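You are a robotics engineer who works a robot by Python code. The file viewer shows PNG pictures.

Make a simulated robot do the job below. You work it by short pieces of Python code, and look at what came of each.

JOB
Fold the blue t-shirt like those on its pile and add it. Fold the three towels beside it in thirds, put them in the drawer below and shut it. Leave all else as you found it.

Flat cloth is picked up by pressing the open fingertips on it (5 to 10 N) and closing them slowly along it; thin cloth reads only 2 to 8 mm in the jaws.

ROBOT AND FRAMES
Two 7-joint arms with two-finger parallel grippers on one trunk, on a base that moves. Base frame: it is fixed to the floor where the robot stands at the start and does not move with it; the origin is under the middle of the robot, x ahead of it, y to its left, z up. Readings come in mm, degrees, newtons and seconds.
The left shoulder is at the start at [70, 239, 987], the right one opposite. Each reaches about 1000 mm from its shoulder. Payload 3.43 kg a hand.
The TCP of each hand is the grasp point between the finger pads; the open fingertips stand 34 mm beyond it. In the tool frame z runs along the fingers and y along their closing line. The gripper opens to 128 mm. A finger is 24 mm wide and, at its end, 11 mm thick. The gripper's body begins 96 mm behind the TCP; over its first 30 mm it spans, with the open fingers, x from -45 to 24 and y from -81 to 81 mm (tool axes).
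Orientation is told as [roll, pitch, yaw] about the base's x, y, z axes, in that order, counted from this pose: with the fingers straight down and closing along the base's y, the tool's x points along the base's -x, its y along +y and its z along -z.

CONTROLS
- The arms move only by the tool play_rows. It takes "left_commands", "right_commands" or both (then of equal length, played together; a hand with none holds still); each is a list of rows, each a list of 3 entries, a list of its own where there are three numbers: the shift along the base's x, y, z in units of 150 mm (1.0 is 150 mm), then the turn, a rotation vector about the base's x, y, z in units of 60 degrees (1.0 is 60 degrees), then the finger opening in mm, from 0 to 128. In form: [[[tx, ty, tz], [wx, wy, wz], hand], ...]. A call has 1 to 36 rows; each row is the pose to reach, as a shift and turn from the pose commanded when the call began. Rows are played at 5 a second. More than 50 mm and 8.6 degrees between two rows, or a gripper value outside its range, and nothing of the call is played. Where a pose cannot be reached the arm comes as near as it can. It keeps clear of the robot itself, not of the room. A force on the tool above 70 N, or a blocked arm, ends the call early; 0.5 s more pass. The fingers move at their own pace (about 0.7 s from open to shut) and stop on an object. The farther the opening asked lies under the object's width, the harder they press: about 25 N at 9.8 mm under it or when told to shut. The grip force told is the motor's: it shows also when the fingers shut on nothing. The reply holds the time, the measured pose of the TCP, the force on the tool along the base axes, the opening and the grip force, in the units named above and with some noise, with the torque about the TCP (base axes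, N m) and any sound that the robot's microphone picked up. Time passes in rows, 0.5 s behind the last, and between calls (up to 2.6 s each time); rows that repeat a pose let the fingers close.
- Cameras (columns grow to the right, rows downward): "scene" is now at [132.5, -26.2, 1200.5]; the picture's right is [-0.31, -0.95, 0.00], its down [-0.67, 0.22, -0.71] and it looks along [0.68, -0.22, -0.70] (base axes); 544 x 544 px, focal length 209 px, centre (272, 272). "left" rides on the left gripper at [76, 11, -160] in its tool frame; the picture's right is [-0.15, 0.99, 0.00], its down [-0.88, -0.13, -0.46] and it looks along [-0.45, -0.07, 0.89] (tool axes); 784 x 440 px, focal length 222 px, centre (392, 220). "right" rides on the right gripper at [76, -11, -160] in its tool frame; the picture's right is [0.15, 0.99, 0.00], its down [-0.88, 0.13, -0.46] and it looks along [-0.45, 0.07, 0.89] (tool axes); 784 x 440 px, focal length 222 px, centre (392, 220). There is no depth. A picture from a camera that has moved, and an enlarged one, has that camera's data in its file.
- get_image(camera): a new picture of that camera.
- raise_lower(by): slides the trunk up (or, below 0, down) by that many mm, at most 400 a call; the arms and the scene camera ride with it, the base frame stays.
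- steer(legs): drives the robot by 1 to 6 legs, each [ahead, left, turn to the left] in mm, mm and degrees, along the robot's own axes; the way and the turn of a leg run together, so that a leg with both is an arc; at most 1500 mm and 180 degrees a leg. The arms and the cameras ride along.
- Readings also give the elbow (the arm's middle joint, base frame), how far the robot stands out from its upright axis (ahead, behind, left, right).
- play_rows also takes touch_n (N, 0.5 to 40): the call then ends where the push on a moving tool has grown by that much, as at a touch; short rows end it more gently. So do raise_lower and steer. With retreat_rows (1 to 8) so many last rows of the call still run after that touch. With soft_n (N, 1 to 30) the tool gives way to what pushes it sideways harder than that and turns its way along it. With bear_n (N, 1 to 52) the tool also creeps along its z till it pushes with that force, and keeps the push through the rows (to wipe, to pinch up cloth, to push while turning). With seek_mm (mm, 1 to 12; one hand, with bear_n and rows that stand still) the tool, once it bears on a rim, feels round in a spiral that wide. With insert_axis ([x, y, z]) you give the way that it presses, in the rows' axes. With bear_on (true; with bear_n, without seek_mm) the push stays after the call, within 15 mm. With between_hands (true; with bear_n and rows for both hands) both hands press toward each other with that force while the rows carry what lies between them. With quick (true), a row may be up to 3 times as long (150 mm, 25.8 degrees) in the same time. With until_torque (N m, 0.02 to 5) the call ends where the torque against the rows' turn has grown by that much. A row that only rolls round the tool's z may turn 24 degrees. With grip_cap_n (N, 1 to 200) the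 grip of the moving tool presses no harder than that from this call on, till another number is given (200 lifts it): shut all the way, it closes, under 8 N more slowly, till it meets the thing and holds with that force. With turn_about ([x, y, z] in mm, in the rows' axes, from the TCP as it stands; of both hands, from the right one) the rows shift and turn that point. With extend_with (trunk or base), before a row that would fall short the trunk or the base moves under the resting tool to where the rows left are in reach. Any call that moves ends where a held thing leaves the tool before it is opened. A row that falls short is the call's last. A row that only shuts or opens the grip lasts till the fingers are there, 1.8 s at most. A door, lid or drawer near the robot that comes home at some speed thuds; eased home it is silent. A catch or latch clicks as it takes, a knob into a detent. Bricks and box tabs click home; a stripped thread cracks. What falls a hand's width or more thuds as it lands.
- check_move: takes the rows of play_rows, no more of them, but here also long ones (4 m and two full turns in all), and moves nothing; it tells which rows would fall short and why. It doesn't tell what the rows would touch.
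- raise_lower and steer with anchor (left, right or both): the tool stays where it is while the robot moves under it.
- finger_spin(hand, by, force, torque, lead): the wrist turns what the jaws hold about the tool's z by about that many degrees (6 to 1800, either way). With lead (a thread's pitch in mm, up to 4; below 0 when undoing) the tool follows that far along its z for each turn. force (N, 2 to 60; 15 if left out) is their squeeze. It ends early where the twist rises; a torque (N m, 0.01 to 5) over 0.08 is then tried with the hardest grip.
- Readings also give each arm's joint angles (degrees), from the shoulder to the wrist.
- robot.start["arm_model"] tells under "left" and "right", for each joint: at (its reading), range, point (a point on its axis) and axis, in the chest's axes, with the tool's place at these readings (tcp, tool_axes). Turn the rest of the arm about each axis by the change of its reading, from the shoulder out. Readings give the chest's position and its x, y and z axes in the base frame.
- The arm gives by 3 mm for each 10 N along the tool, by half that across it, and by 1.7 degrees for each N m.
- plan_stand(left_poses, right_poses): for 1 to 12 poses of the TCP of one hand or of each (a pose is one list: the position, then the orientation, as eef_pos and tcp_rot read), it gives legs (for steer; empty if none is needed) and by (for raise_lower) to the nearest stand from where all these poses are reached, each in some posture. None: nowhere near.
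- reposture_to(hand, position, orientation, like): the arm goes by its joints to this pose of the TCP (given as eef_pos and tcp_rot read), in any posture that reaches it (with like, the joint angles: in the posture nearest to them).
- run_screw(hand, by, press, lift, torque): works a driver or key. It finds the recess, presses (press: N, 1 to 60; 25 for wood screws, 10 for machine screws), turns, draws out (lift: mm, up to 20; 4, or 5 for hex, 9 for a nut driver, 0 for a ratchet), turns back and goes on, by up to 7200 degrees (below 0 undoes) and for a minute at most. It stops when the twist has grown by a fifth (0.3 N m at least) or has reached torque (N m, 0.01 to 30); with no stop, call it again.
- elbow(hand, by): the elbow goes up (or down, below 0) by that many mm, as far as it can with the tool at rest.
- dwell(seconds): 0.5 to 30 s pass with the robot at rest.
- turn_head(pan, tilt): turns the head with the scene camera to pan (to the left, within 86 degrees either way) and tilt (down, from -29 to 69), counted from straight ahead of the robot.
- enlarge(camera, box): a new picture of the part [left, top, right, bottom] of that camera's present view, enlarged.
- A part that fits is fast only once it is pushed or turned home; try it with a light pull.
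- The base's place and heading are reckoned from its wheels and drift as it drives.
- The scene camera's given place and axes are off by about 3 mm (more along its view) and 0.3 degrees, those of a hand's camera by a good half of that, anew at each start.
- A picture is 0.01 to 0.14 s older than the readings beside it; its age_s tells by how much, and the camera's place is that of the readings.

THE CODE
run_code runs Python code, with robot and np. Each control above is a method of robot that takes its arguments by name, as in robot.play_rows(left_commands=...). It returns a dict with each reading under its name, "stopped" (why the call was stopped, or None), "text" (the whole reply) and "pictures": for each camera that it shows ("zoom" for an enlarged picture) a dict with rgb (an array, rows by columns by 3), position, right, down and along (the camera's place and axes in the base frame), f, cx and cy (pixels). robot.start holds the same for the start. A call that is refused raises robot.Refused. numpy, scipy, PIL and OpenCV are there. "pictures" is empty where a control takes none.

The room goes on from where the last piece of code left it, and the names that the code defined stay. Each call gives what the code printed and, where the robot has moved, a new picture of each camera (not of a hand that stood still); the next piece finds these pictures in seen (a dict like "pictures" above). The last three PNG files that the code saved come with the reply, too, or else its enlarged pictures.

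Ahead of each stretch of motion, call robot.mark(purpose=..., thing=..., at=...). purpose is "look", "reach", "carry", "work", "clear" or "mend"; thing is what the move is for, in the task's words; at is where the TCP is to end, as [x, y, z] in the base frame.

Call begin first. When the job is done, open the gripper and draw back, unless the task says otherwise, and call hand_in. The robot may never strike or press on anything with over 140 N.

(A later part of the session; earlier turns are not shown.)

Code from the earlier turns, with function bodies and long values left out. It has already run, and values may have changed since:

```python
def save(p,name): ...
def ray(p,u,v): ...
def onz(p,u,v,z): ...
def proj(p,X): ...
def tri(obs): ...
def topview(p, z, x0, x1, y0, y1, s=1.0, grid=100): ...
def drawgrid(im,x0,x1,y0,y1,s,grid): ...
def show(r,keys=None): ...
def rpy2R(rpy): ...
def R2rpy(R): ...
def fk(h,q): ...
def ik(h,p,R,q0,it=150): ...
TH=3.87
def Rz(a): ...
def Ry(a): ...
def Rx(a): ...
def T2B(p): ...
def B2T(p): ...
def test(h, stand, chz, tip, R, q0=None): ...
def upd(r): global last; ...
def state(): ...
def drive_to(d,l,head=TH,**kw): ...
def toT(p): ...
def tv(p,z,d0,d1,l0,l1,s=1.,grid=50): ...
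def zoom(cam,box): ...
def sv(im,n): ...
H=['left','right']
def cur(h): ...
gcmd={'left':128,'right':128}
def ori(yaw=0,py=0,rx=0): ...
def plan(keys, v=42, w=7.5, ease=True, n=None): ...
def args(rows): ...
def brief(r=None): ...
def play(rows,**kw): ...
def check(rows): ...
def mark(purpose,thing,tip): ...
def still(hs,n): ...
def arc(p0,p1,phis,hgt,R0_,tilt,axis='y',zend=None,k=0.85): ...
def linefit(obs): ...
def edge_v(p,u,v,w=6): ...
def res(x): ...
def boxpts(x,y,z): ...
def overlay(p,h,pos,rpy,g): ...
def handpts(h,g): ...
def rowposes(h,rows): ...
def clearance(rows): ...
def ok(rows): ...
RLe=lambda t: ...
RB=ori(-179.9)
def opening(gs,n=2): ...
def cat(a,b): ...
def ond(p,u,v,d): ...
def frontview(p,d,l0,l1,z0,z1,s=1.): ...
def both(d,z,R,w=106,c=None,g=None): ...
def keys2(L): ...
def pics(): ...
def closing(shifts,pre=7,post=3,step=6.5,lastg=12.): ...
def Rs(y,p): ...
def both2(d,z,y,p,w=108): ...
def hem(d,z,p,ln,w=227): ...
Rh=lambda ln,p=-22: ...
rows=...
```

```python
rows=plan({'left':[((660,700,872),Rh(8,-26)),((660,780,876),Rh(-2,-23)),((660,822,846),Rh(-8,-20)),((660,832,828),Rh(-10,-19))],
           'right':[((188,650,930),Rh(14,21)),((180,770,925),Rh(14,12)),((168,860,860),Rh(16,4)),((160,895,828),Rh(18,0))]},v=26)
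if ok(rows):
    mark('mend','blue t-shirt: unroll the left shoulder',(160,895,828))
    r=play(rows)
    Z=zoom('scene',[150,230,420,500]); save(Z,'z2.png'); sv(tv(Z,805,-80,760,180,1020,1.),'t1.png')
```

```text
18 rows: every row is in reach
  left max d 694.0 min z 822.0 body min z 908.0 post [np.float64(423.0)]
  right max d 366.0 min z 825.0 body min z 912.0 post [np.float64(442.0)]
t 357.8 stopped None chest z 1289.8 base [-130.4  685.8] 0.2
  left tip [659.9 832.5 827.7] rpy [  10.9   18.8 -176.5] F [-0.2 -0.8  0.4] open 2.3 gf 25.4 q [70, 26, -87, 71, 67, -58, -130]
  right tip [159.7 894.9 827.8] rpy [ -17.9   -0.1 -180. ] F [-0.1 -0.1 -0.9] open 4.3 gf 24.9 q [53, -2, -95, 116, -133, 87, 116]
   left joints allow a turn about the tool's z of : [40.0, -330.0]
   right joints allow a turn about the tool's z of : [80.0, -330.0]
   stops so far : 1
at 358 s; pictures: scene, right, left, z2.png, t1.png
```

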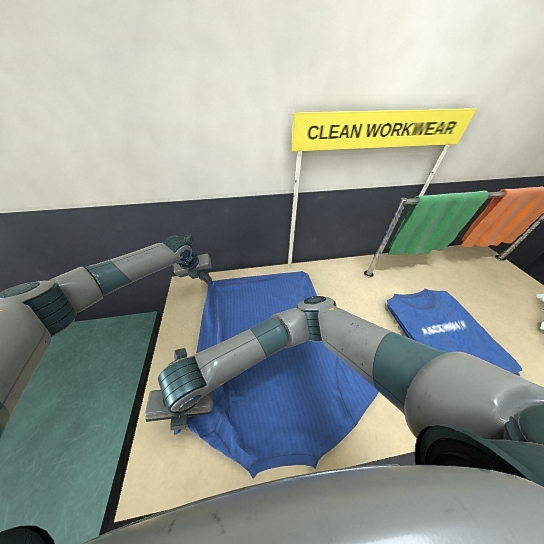

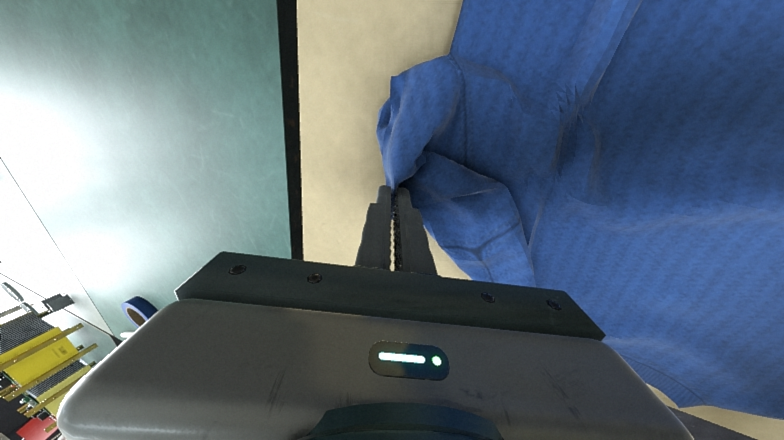

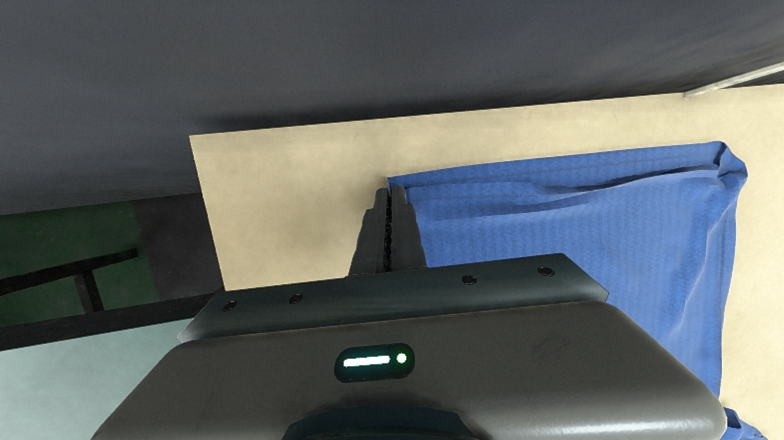

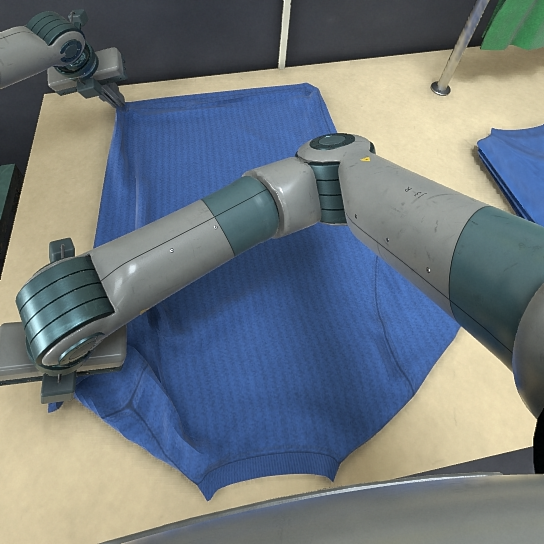

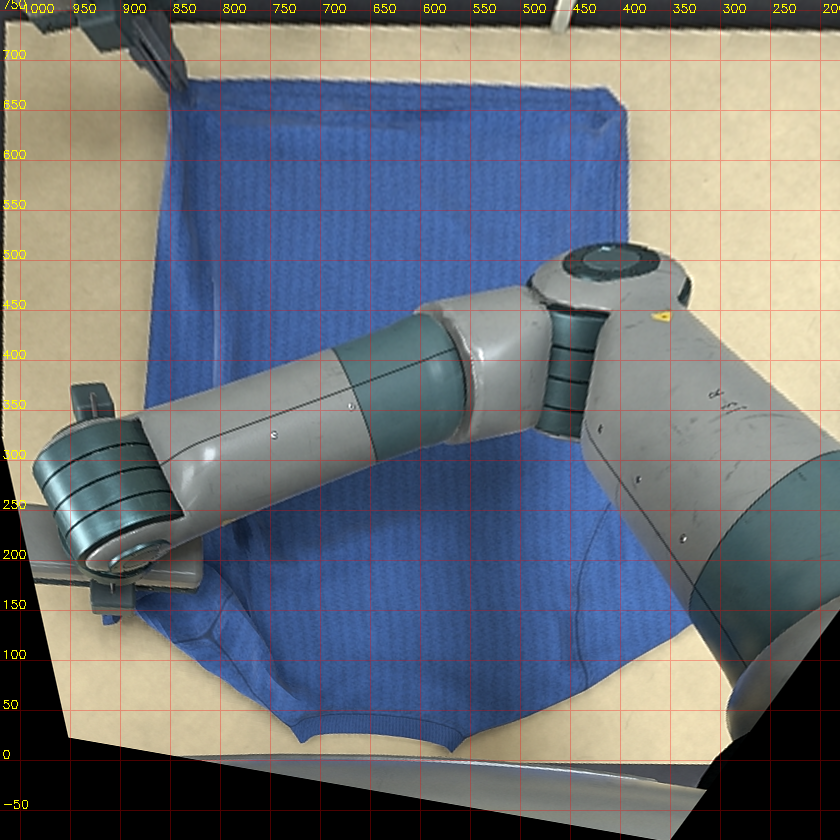

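```python
rows=plan({'left':[((660,824,848),Rh(-8,-20)),((660,795,872),Rh(-3)),((660,755,878),Rh(2,-24)),((659,715,866),Rh(8,-26)),((658,690,846),Rh(12,-27)),((658,682,830),Rh(14,-27))],
           'right':[((160,880,858),Rh(17,2)),((162,840,892),Rh(16,6)),((165,780,905),Rh(17,12)),((168,720,885),Rh(19,18)),((170,680,855),Rh(22,20)),((171,668,832),Rh(24,20))]},v=24)
if ok(rows):
    mark('work','fold the left side of the blue t-shirt',(171,668,832))
    r=play(rows)
    Z=zoom('scene',[150,230,420,500]); save(Z,'z2.png'); sv(tv(Z,805,-80,760,180,1020,1.),'t1.png')
```

```text
14 rows: every row is in reach
  left max d 693.0 min z 822.0 body min z 901.0 post [np.float64(447.0)]
  right max d 338.0 min z 824.0 body min z 901.0 post [np.float64(527.0)]
t 362.4 stopped None chest z 1290.7 base [-130.4  685.8] 0.2
  left tip [658.3 682.  830. ] rpy [-15.9  26.1 173.1] F [-0.2  0.2 -0.6] open 2.3 gf 24.6 q [74, -1, -99, 58, 49, -75, -113]
  right tip [170.9 668.5 832.2] rpy [ -25.5  -18.2 -171.3] F [ 0.4  0.8 -1. ] open 4.3 gf 25.7 q [48, 35, -82, 127, -106, 74, 81]
   left joints allow a turn about the tool's z of : [60.0, -320.0]
   right joints allow a turn about the tool's z of : [100.0, -260.0]
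   stops so far : 1
at 362 s; pictures: scene, right, left, z2.png, t1.png
```

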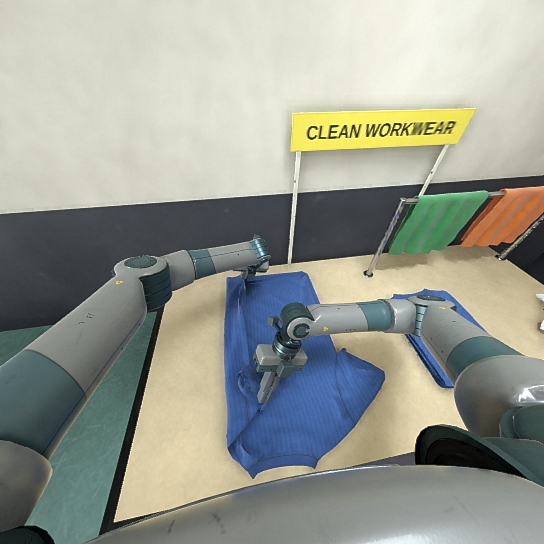

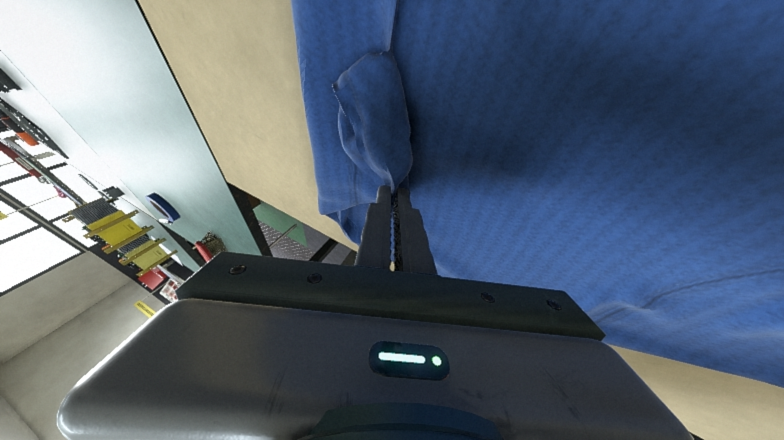

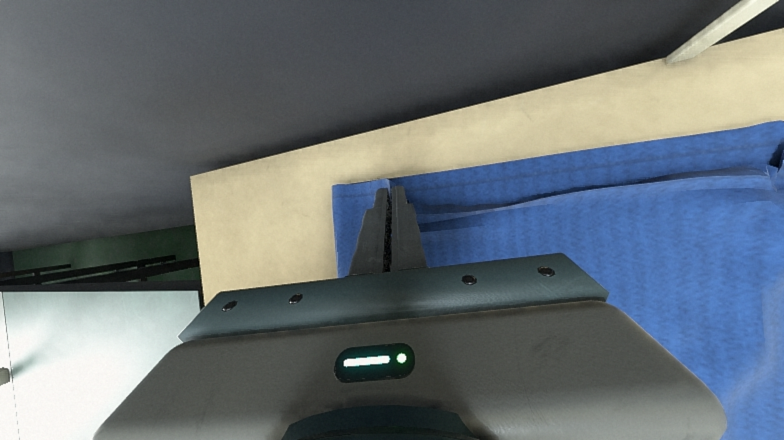

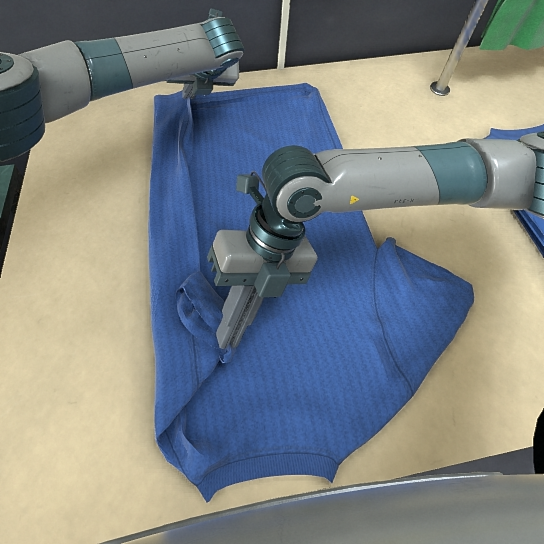

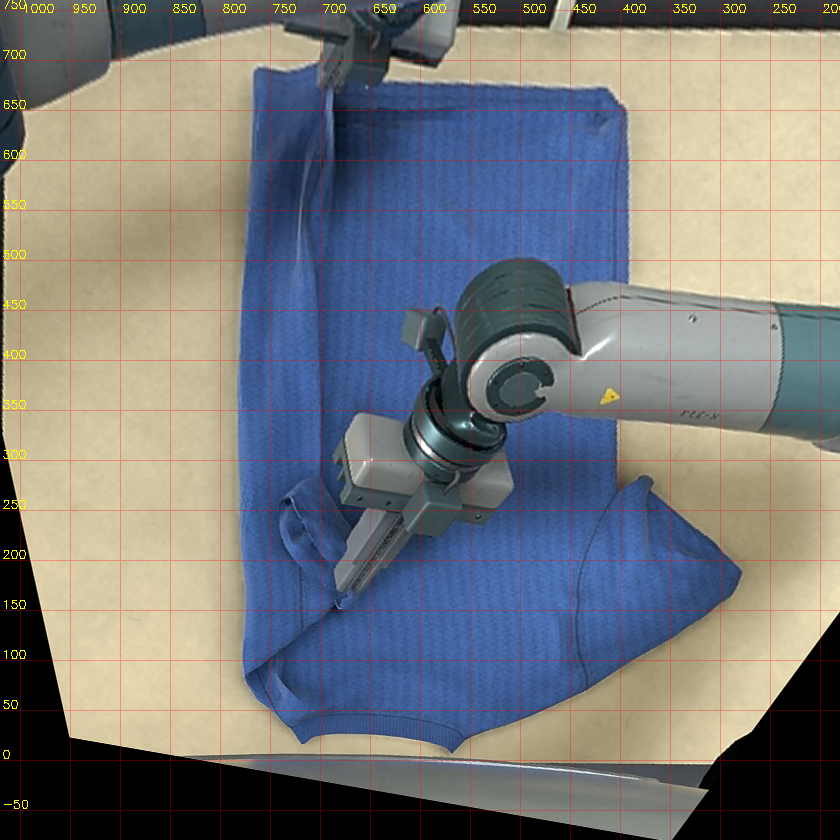

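```python
a=plan({'left':[((658,674,824),)],'right':[((171,660,826),)]},v=10,n=2,ease=False)
for h in H:
    l=a[h][-1]; a[h]+= [[l[0],l[1],26.]]*2
if ok(a):
    r=play(a)
    rows=plan({'left':[((650,664,855),Rh(10,-25),30),((560,720,900),Rh(0,-12),34),((380,790,905),RB,36)],'right':[((176,648,856),Rh(20,18),30),((240,600,900),Rh(8,10),36),((380,520,905),RB,44)]},v=42)
    if ok(rows):
        mark('reach','blue t-shirt, right sleeve and hem corner',(185,312,900))
        r=play(rows)
        r=drive_to(-130,505); brief()
        Z=zoom('scene',[130,230,420,520]); save(Z,'z2.png'); sv(tv(Z,805,-80,760,180,1020,1.),'t1.png')
```

```text
4 rows: every row is in reach
  left max d 669.0 min z 813.0 body min z 892.0 post [np.float64(438.0)]
  right max d 338.0 min z 812.0 body min z 890.0 post [np.float64(520.0)]
t 363.5 stopped None chest z 1290.7 base [-130.4  685.8] 0.2
  left tip [658.3 674.1 824.3] rpy [-15.9  26.  173.1] F [-0.4  0.7 -0.4] open 26.5 gf 0.0 q [73, -2, -100, 56, 49, -74, -113]
  right tip [170.7 660.  825.8] rpy [ -25.6  -18.2 -171.3] F [ 0.2  1.4 -1. ] open 26.1 gf 0.1 q [48, 36, -82, 127, -106, 73, 80]
   left_mean force : [-0.33, 0.54, -0.26]
   right_mean force : [0.02, 1.25, -0.94]
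   left joints allow a turn about the tool's z of : [60.0, -320.0]
   right joints allow a turn about the tool's z of : [110.0, -260.0]
   stops so far : 1
10 rows: every row is in reach
  left max d 665.0 min z 834.0 body min z 915.0 post [np.float64(437.0)]
  right max d 478.0 min z 832.0 body min z 912.0 post [np.float64(383.0)]
t 366.6 stopped None chest z 1289.4 base [-130.4  685.8] 0.2
  left tip [379.5 790.5 905.8] rpy [   0.2    0.1 -180. ] F [ 0.3 -0.6  0.2] open 34.3 gf 0.0 q [75, 31, -89, 116, 75, -89, -96]
  right tip [380.7 520.2 905.1] rpy [ -0.1   0.2 179.7] F [-0.3  0.6 -0.2] open 42.1 gf 0.0 q [69, 40, -81, 118, -107, 93, 77]
   left joints allow a turn about the tool's z of : [80.0, -280.0]
   right joints allow a turn about the tool's z of : [100.0, -250.0]
   stops so far : 1
t 368.6 stopped None chest z 1289.4 base [-127.6  509.7] -0.4
  left tip [381.4 603.7 905.4] rpy [  0.1   0.1 179.6] F [-0.1 -0.1 -0.1] open 34.3 gf 0.2 q [75, 31, -89, 116, 75, -89, -96]
  right tip [379.9 334.  904.6] rpy [ -0.1   0.1 179.2] F [-0.5  0.6 -0.4] open 42.1 gf 0.1 q [69, 40, -81, 118, -107, 93, 77]
   stops so far : 1
at 369 s; pictures: scene, right, left, z2.png, t1.png
```

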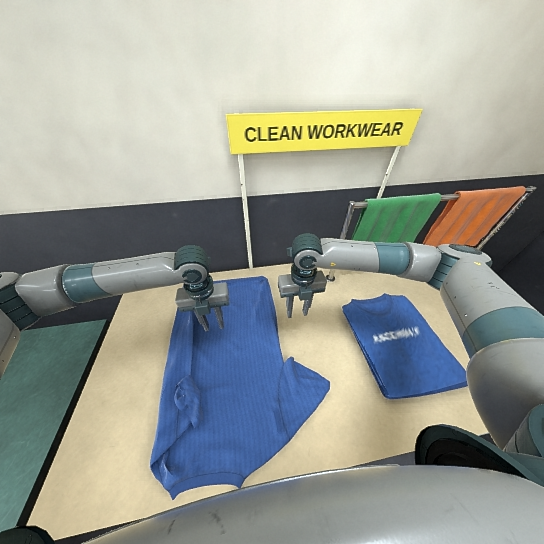

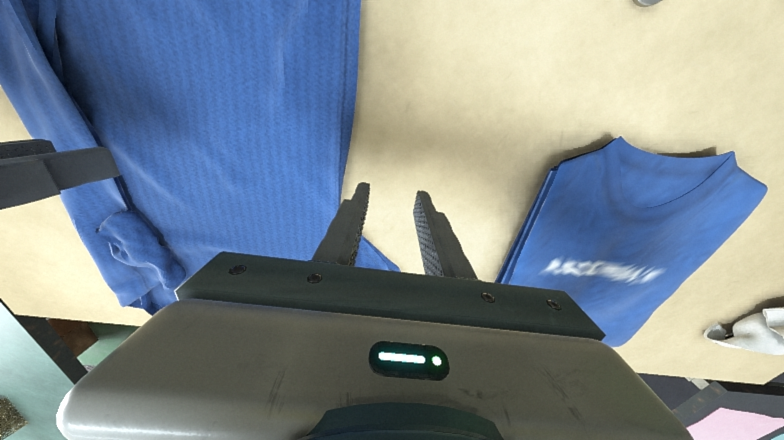

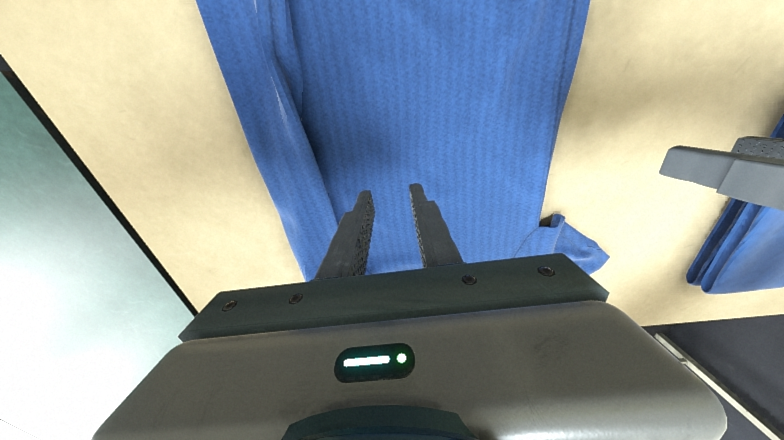

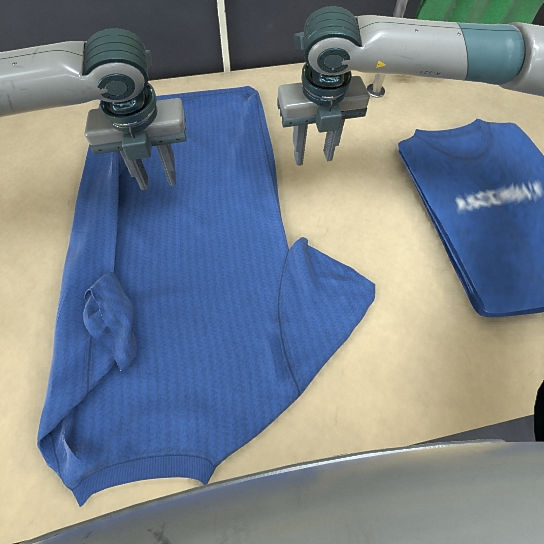

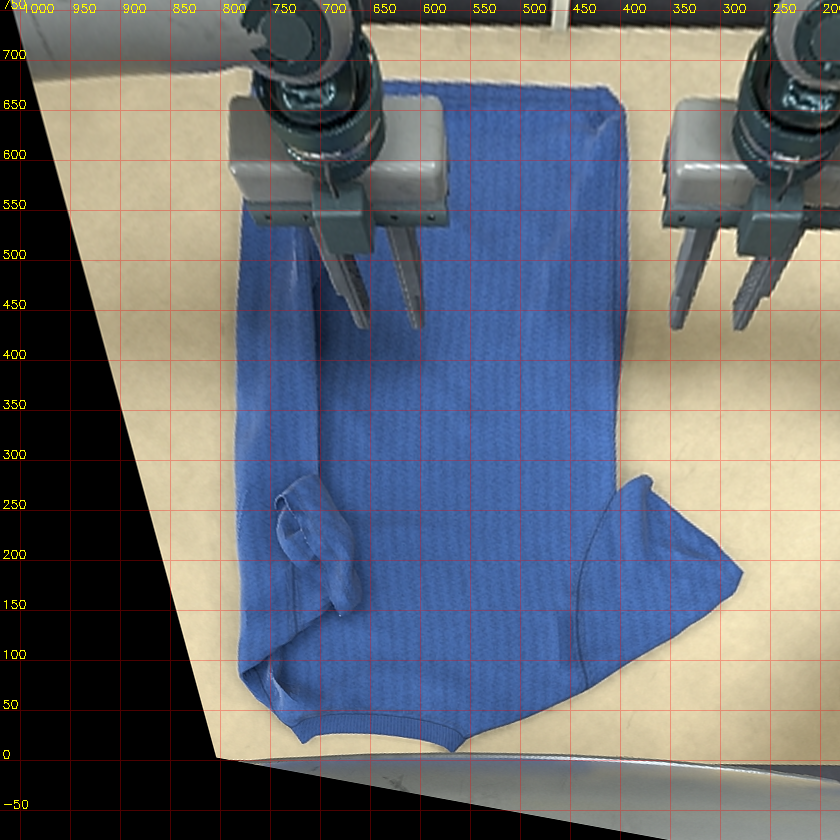

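```python
rows=plan({'left':[((250,520,895),RB,34),((186,340,865),RB,32),((182,313,835),RB,32),((182,312,813),RB,32)],
           'right':[((560,380,890),Rh(0,-12),36),((625,415,865),Rh(0,-18),32),((636,420,835),Rh(0,-18),32),((643,421,817),Rh(0,-18),32)]},v=38)
def pinch(shifts,pre=7,bear=6):
    rows={}
    for h,s in shifts.items():
        s=Rz(TH)@np.array(s,float)/150; g=gcmd[h]
        rows[h]=[[[0,0,0],[0,0,0],float(g)]]*pre+[[(s*f).tolist(),[0,0,0],float(x)] for f,x in ((.15,g*.85),(.33,g*.67),(1,0),(1,0),(1,0))]
    return play(rows,bear_n=bear)
if ok(rows):
    r=play(rows)
    r=pinch({'left':(0,13,0),'right':(0,13,0)},pre=8)
    save(zoom('left',[300,130,480,260]),'z1.png'); save(zoom('right',[300,130,480,260]),'z2.png')
```

```text
14 rows: every row is in reach
  left max d 465.0 min z 813.0 body min z 907.0 post [np.float64(370.0)]
  right max d 681.0 min z 813.0 body min z 902.0 post [np.float64(190.0)]
t 372.0 stopped None chest z 1289.5 base [-127.5  509.8] -0.4
  left tip [181.7 312.6 812.8] rpy [  -0.2    0.  -179.9] F [-0.  -0.3  0.1] open 31.6 gf 0.0 q [62, -12, -101, 103, 62, -92, -63]
  right tip [642.6 421.6 817.1] rpy [   0.2   18.2 -179.8] F [-0.3  0.8  0.6] open 32.4 gf 0.0 q [67, 16, -83, 69, -126, 72, 56]
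   left joints allow a turn about the tool's z of : [120.0, -250.0]
   right joints allow a turn about the tool's z of : [130.0, -230.0]
   stops so far : 1
t 374.9 stopped None chest z 1289.5 base [-127.6  509.7] -0.4
  left tip [181.1 324.6 802.8] rpy [   0.4    0.  -179.9] F [ 0.4 -1.7  6.3] open 2.0 gf 24.8 q [61, -10, -102, 104, 61, -91, -63]
  right tip [647.4 433.9 806.6] rpy [   0.3   18.2 -179.8] F [-1.3 -0.7  5.5] open 3.1 gf 11.0 q [67, 14, -84, 66, -126, 71, 55]
   left_mean force : [0.12, -1.9, 5.94]
   right_mean force : [-0.64, -0.88, 5.54]
   left joints allow a turn about the tool's z of : [120.0, -250.0]
   right joints allow a turn about the tool's z of : [130.0, -230.0]
   stops so far : 1
at 375 s; pictures: scene, right, left, z1.png, z2.png
```

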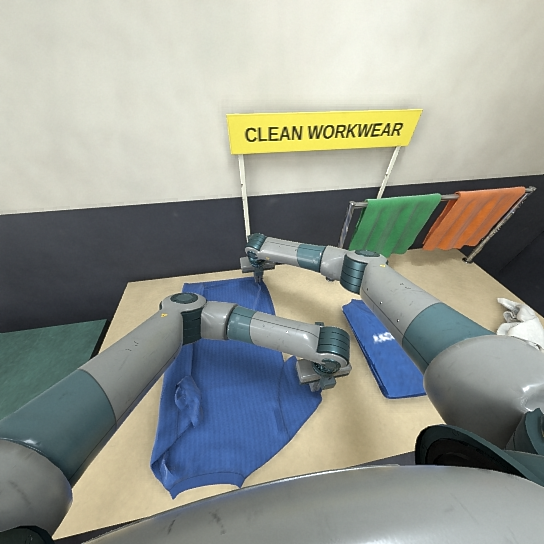

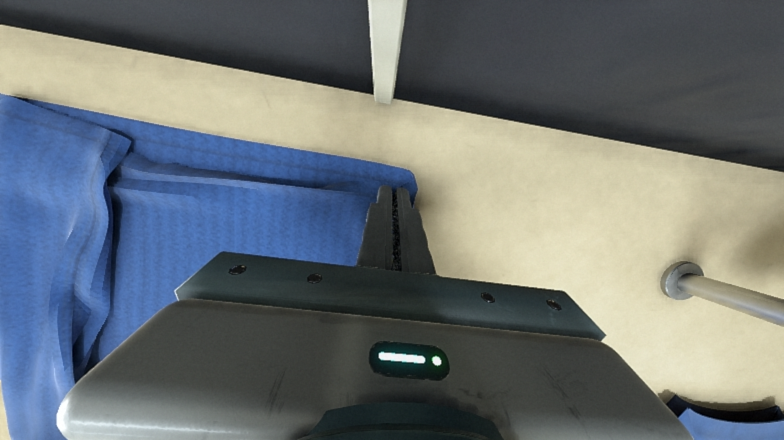

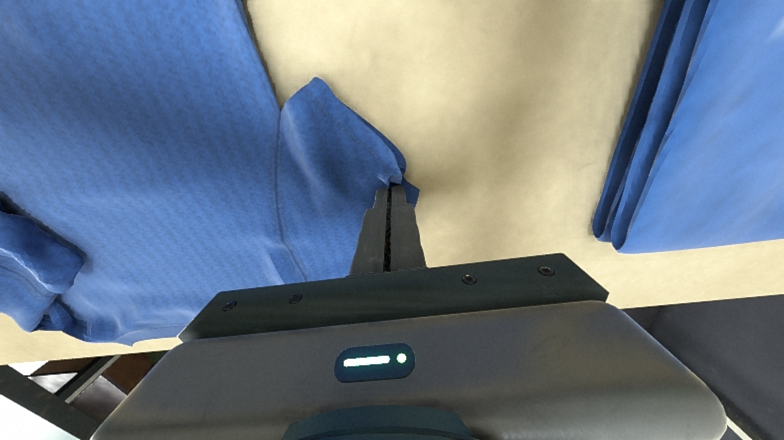

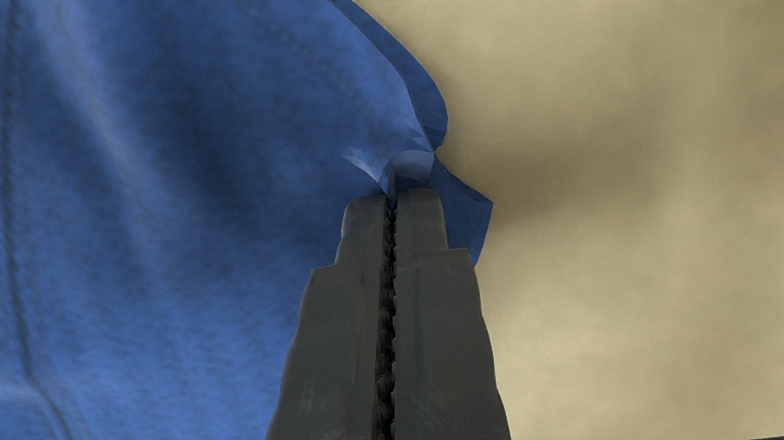

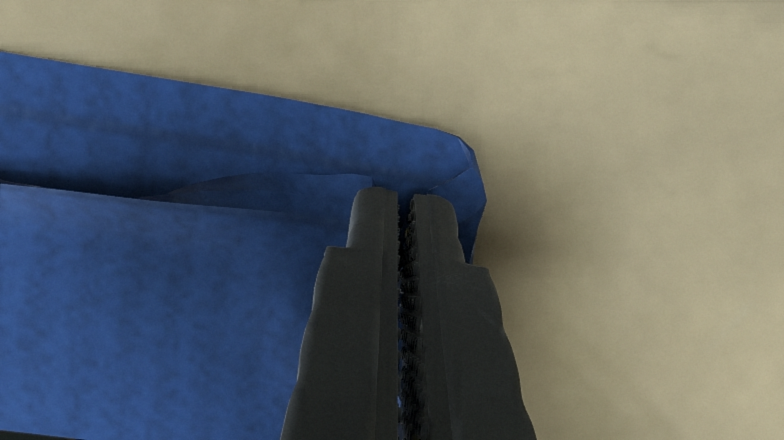

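```python
import inspect
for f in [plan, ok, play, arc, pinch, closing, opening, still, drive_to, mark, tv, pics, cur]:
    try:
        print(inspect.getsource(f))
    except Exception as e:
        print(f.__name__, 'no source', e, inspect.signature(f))
brief()
P=pics()
print(type(P), P.keys() if isinstance(P,dict) else len(P))
```

```text
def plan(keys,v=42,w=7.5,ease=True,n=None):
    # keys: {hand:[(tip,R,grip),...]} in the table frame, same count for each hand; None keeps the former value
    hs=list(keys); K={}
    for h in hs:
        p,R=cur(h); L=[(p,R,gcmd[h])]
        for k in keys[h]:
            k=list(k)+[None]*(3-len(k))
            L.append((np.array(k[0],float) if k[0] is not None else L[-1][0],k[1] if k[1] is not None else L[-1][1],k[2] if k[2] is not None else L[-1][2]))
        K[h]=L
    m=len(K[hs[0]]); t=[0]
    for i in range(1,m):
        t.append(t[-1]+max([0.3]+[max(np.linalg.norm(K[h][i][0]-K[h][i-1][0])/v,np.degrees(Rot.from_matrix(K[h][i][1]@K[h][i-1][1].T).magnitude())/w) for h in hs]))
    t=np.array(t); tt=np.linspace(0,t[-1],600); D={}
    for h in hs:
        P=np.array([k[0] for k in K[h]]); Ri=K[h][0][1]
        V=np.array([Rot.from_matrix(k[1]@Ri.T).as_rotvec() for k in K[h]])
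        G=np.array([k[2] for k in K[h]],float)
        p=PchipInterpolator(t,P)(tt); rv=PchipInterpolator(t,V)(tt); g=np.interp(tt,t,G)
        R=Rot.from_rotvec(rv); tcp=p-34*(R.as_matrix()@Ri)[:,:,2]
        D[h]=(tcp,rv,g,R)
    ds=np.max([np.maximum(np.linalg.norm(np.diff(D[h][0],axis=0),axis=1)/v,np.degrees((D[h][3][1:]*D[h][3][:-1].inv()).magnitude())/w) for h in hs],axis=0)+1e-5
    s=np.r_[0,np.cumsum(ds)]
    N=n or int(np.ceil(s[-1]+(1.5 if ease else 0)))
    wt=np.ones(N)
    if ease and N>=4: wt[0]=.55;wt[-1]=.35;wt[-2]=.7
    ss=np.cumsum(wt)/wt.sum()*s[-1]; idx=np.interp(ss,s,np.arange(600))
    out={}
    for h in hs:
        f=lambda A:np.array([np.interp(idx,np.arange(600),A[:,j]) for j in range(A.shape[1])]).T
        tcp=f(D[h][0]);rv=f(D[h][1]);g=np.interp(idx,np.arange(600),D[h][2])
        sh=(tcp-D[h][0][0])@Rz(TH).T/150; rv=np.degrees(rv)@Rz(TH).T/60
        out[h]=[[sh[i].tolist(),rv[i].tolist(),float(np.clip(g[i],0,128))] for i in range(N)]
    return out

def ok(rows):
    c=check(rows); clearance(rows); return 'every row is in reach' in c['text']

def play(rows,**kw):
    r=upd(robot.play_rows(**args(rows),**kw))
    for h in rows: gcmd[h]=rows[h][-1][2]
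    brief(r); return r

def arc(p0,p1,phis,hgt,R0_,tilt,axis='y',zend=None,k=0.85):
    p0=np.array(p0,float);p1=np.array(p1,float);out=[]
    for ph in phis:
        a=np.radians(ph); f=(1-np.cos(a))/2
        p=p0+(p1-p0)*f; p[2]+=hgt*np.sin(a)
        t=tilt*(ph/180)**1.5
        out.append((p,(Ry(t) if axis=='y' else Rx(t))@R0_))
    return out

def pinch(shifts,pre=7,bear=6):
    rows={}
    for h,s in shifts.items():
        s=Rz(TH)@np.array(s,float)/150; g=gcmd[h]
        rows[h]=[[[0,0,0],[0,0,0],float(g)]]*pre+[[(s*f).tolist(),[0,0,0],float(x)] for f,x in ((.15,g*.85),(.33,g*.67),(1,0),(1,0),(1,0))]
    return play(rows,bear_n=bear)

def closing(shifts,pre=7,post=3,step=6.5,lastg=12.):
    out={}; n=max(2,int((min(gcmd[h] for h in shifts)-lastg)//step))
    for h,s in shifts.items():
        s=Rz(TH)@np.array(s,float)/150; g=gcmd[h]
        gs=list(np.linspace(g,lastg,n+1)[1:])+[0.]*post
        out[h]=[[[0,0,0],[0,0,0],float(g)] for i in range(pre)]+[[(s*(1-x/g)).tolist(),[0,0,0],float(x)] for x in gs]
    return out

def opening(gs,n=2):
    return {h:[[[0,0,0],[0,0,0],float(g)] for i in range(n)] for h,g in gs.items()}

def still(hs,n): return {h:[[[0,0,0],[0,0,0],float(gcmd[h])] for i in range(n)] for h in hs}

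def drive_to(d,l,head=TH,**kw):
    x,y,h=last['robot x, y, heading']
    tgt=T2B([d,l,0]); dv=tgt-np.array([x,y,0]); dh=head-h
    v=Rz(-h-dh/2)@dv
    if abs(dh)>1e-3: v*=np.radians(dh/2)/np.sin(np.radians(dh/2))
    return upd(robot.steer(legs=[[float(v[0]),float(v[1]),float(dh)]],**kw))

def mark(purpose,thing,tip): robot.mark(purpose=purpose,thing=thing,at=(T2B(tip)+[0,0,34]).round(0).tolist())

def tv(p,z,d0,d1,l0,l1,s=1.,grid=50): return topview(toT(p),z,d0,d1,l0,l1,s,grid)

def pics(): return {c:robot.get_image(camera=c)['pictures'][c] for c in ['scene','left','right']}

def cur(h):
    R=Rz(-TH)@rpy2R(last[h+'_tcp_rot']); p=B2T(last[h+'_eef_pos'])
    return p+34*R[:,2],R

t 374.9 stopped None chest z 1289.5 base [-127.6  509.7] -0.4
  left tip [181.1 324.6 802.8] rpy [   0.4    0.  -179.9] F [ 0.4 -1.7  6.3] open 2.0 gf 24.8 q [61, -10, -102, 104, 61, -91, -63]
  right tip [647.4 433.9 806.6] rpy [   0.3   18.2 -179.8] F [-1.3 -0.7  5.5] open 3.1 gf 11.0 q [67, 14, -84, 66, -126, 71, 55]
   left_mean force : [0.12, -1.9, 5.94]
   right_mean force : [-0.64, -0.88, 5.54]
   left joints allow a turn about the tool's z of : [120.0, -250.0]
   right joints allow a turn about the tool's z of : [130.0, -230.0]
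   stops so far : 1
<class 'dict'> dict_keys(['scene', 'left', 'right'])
at 375 s; pictures: none, as the robot has not moved
```

```python
P=pics()
save(P['scene'],'scene.png')
sv(tv(P['scene'],803,-20,760,250,900,1.3),'top.png')
save(P['right'],'right.png')
```

```text
at 375 s; pictures: scene.png, top.png, right.png
```

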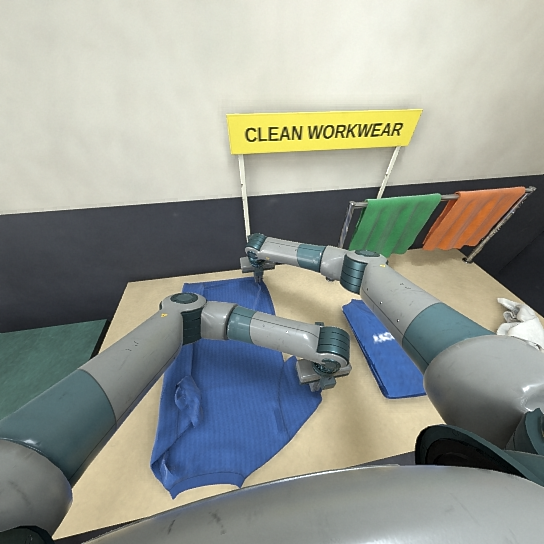

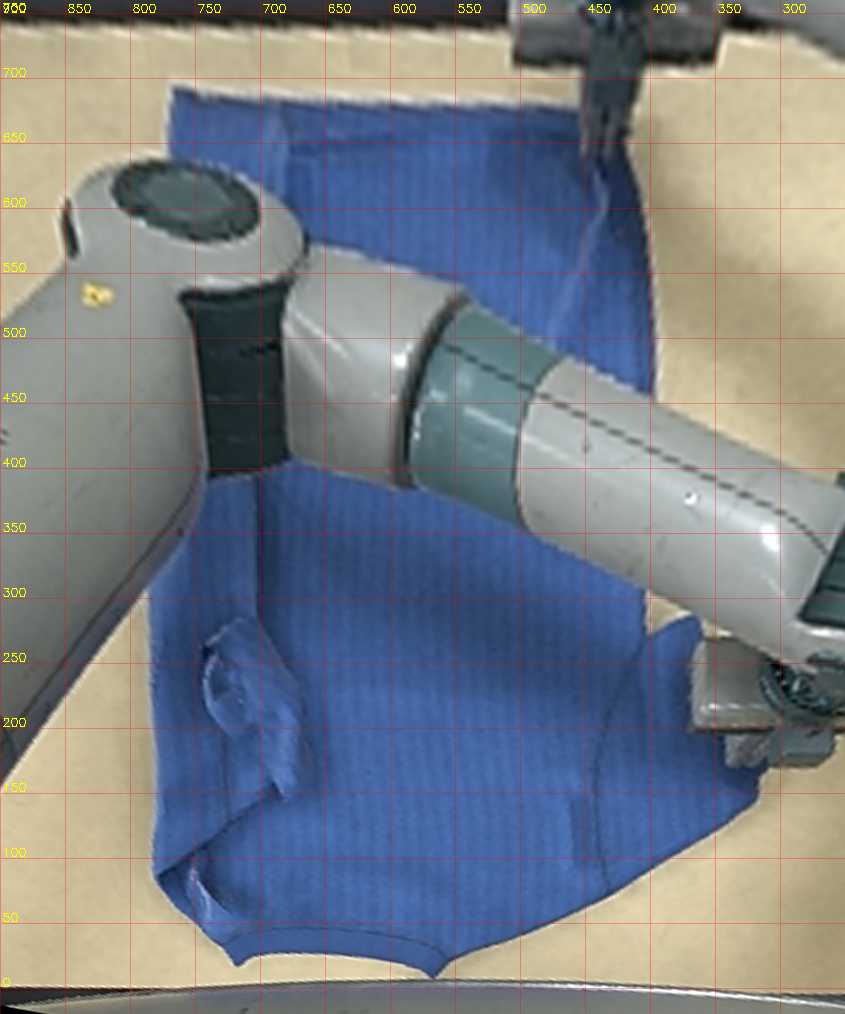

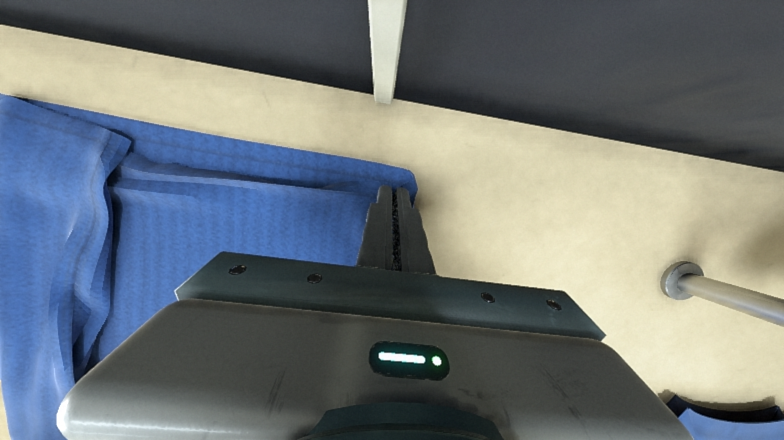

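```python
def foldkeys(p0,p1,phis,hgt,l_end,p_st,p_end):
    p0=np.array(p0,float);p1=np.array(p1,float);out=[]
    for ph in phis:
        a=np.radians(ph); f=(1-np.cos(a))/2
        p=p0+(p1-p0)*f; p[2]+=hgt*np.sin(a)
        out.append((p,Rh(l_end*(ph/180)**1.5,p_st+(p_end-p_st)*min(1,ph/140))))
    return out
L0=cur('left')[0];R0=cur('right')[0]
L1=[185,700,822];R1=[647,572,822]
phis=[15,35,60,90,120,148]
kl=foldkeys(L0,L1,phis,140,-25,0,20);kr=foldkeys(R0,R1,phis,52,-14,-18,-27)
rows=plan({'left':kl,'right':kr},v=36)
print(len(rows['left']),ok(rows))
print([k[0].round(0) for k in kl]);print([k[0].round(0) for k in kr])
```

```text
Traceback (most recent call last):
  File "code106", line 12, in <module>
    rows=plan({'left':kl,'right':kr},v=36)
  File "code13", line 13, in plan
    p,R=cur(h); L=[(p,R,gcmd[h])]
        ~~~^^^
  File "code13", line 6, in cur
    return p+34*R[:,2],R
                ~^^^^^
IndexError: too many indices for array: array is 1-dimensional, but 2 were indexed
at 375 s; pictures: none, as the robot has not moved
```

```python
R0=np.diag([-1.,1,-1])
print(cur('left'),cur('right'))
import types
gl=set()
for n_,f_ in list(globals().items()):
    if isinstance(f_,types.FunctionType) and f_.__code__.co_filename.startswith('code'):
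        for nm in f_.__code__.co_names:
            if nm in globals() and not isinstance(globals()[nm],(types.FunctionType,types.ModuleType,type)): gl.add(nm)
print(sorted(gl))
pl0=cur('left')[0];pr0=cur('right')[0]
pl1=[185,700,822];pr1=[647,572,822]
phis=[15,35,60,90,120,148]
kl=foldkeys(pl0,pl1,phis,140,-25,0,20);kr=foldkeys(pr0,pr1,phis,52,-14,-18,-27)
rows=plan({'left':kl,'right':kr},v=36)
print(len(rows['left']),ok(rows))
print([k[0].round(0) for k in kl]);print([k[0].round(0) for k in kr])
```

```text
(array([181.1, 324.6, 802.8]), array([[ 1.,  0.,  0.],
       [ 0., -1., -0.],
       [ 0.,  0., -1.]])) (array([647.4, 433.9, 806.6]), array([[ 0.9,  0. ,  0.3],
       [ 0. , -1. , -0. ],
       [ 0.3,  0. , -0.9]]))
['AM', 'H', 'O', 'POSTS', 'R0', 'RB', 'RY', 'TH', 'cl', 'gcmd', 'last', 'obs', 'robot']
14 rows: every row is in reach
  left max d 352.0 min z 822.0 body min z 916.0 post [np.float64(375.0)]
  right max d 683.0 min z 810.0 body min z 898.0 post [np.float64(241.0)]
14 True
[array([181., 331., 839.]), array([181., 359., 885.]), array([182., 418., 929.]), array([183., 512., 952.]), array([184., 606., 938.]), array([185., 671., 895.])]
[array([647., 436., 820.]), array([647., 446., 838.]), array([647., 468., 855.]), array([647., 503., 866.]), array([647., 537., 863.]), array([647., 562., 848.])]
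at 375 s; pictures: scene
```

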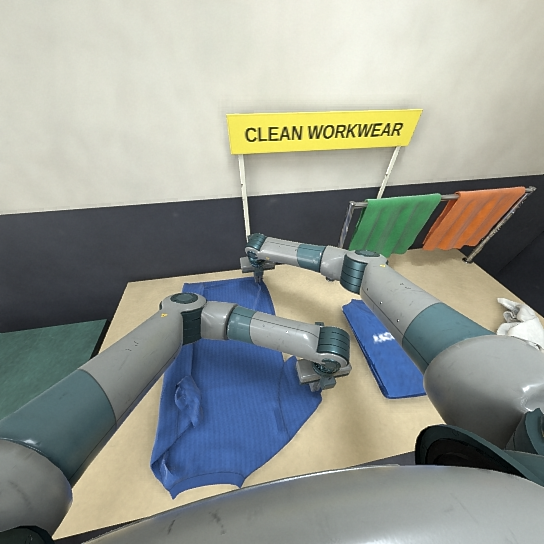

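```python
mark('work','blue t-shirt',pl1)
r=play(rows)
P=pics()
sv(tv(P['scene'],803,-20,760,350,900,1.3),'top.png')
```

```text
t 379.1 stopped None chest z 1288.4 base [-127.5  509.8] -0.4
  left tip [185.5 673.2 892.7] rpy [ 19.1 -19.1 173.6] F [-0.2 -0.6 -0.1] open 2.0 gf 24.6 q [56, 54, -78, 135, 88, -79, -106]
  right tip [646.6 562.5 846.1] rpy [  11.4   26.4 -174.9] F [-0.4  0.9  1.1] open 2.7 gf 10.2 q [70, -3, -89, 59, -137, 79, 66]
   left joints allow a turn about the tool's z of : [60.0, -280.0]
   right joints allow a turn about the tool's z of : [120.0, -250.0]
   stops so far : 1
at 379 s; pictures: scene, right, left, top.png
```

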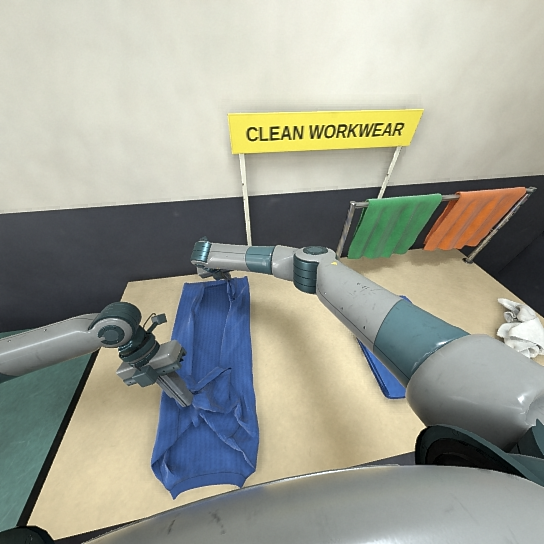

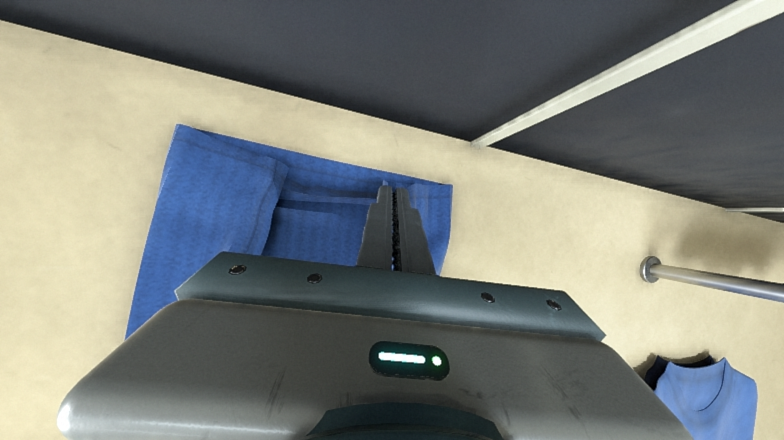

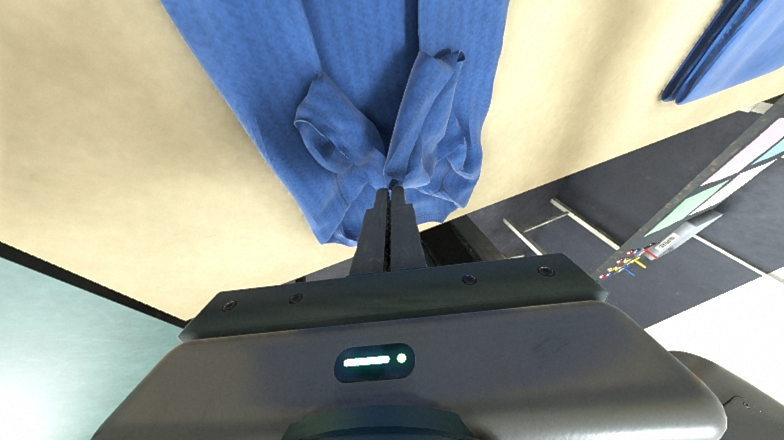

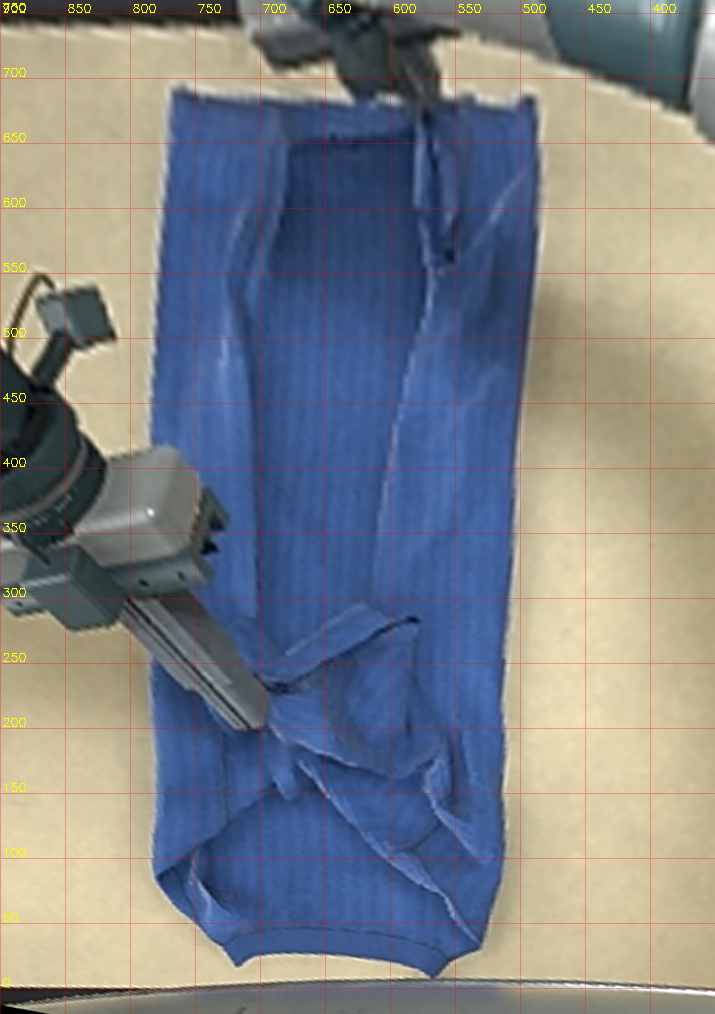

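```python
rows=plan({'left':[([186,690,862],Rh(-23,20)),([186,697,832],Rh(-25,20))],
           'right':[([647,570,834],Rh(-13,-27)),([647,575,822],Rh(-14,-27))]},v=25)
rows=cat(rows,opening({'left':26,'right':26},2))
print(ok(rows))
r=play(rows)
mark('clear','blue t-shirt',[186,705,900])
rows=plan({'left':[([186,702,865],None,26),([190,715,915],None,30)],'right':[([647,578,850],None,26),([640,580,885],None,30)]},v=36)
print(ok(rows))
r=play(rows)
P=pics()
sv(tv(P['scene'],803,-20,760,350,900,1.3),'top.png')
```

```text
7 rows: every row is in reach
  left max d 353.0 min z 824.0 body min z 900.0 post [np.float64(627.0)]
  right max d 658.0 min z 814.0 body min z 893.0 post [np.float64(391.0)]
True
Traceback (most recent call last):
  File "code109", line 5, in <module>
    r=play(rows)
  File "code13", line 52, in play
    r=upd(robot.play_rows(**args(rows),**kw))
          ~~~~~~~~~~~~~~~^^^^^^^^^^^^^^^^^^^
Refused: row 6 steps farther than a row can; nothing moved
at 379 s; pictures: scene
```

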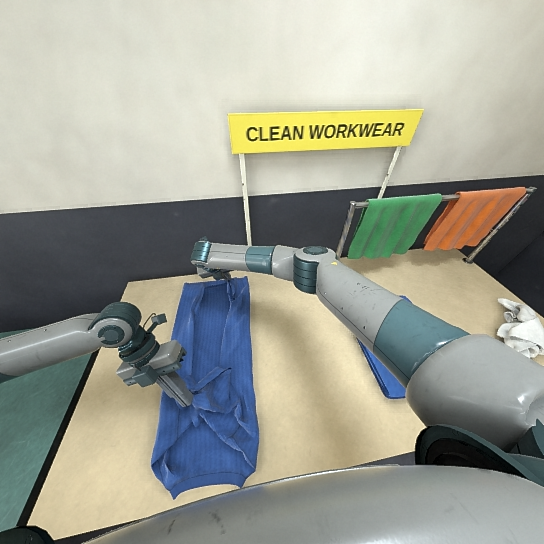

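```python
def then(rows,gs,n=2):
    out={}
    for h in rows:
        g=gs.get(h,rows[h][-1][2]) if isinstance(gs,dict) else gs
        out[h]=list(rows[h])+[[rows[h][-1][0],rows[h][-1][1],float(g)] for i in range(n)]
    return out
mark('work','blue t-shirt',[186,697,832])
rows=plan({'left':[([186,690,862],Rh(-23,20)),([186,697,832],Rh(-25,20))],
           'right':[([647,570,834],Rh(-13,-27)),([647,575,822],Rh(-14,-27))]},v=25)
rows=then(rows,26,2)
if ok(rows):
    r=play(rows)
    mark('clear','blue t-shirt',[190,715,915])
    rows=plan({'left':[([186,702,865],None,26),([190,715,915],None,30)],'right':[([647,578,850],None,26),([640,580,885],None,30)]},v=36)
    if ok(rows): r=play(rows)
P=pics()
sv(tv(P['scene'],803,-20,760,350,900,1.3),'top.png')
```

```text
7 rows: every row is in reach
  left max d 353.0 min z 818.0 body min z 895.0 post [np.float64(635.0)]
  right max d 658.0 min z 811.0 body min z 890.0 post [np.float64(395.0)]
t 380.8 stopped None chest z 1288.5 base [-127.5  509.8] -0.4
  left tip [185.9 697.2 831.6] rpy [ 26.6 -17.7 171. ] F [ 0.  -1.   0.2] open 25.7 gf 0.1 q [47, 60, -79, 128, 86, -69, -124]
  right tip [647.  574.8 821.8] rpy [  15.6   25.9 -173. ] F [-0.8  0.9  1.4] open 25.7 gf 0.1 q [69, -9, -92, 50, -138, 77, 63]
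   left_mean force : [0.16, -1.0, 0.16]
   right_mean force : [-0.84, 0.78, 1.32]
   left joints allow a turn about the tool's z of : [40.0, -290.0]
   right joints allow a turn about the tool's z of : [120.0, -240.0]
   stops so far : 1
4 rows: every row is in reach
  left max d 356.0 min z 836.0 body min z 913.0 post [np.float64(663.0)]
  right max d 658.0 min z 826.0 body min z 906.0 post [np.float64(412.0)]
t 382.2 stopped None chest z 1288.5 base [-127.6  509.8] -0.4
  left tip [189.6 714.2 915.4] rpy [ 26.7 -17.7 171.1] F [-0.2 -0.5 -0.3] open 28.9 gf 0.0 q [54, 65, -74, 134, 96, -74, -122]
  right tip [640.  580.2 884.9] rpy [  15.8   26.3 -172.9] F [-0.8  0.7  0.4] open 28.9 gf 0.0 q [74, -6, -90, 58, -136, 84, 65]
   left joints allow a turn about the tool's z of : [50.0, -290.0]
   right joints allow a turn about the tool's z of : [120.0, -240.0]
   stops so far : 1
at 382 s; pictures: scene, right, left, top.png
```

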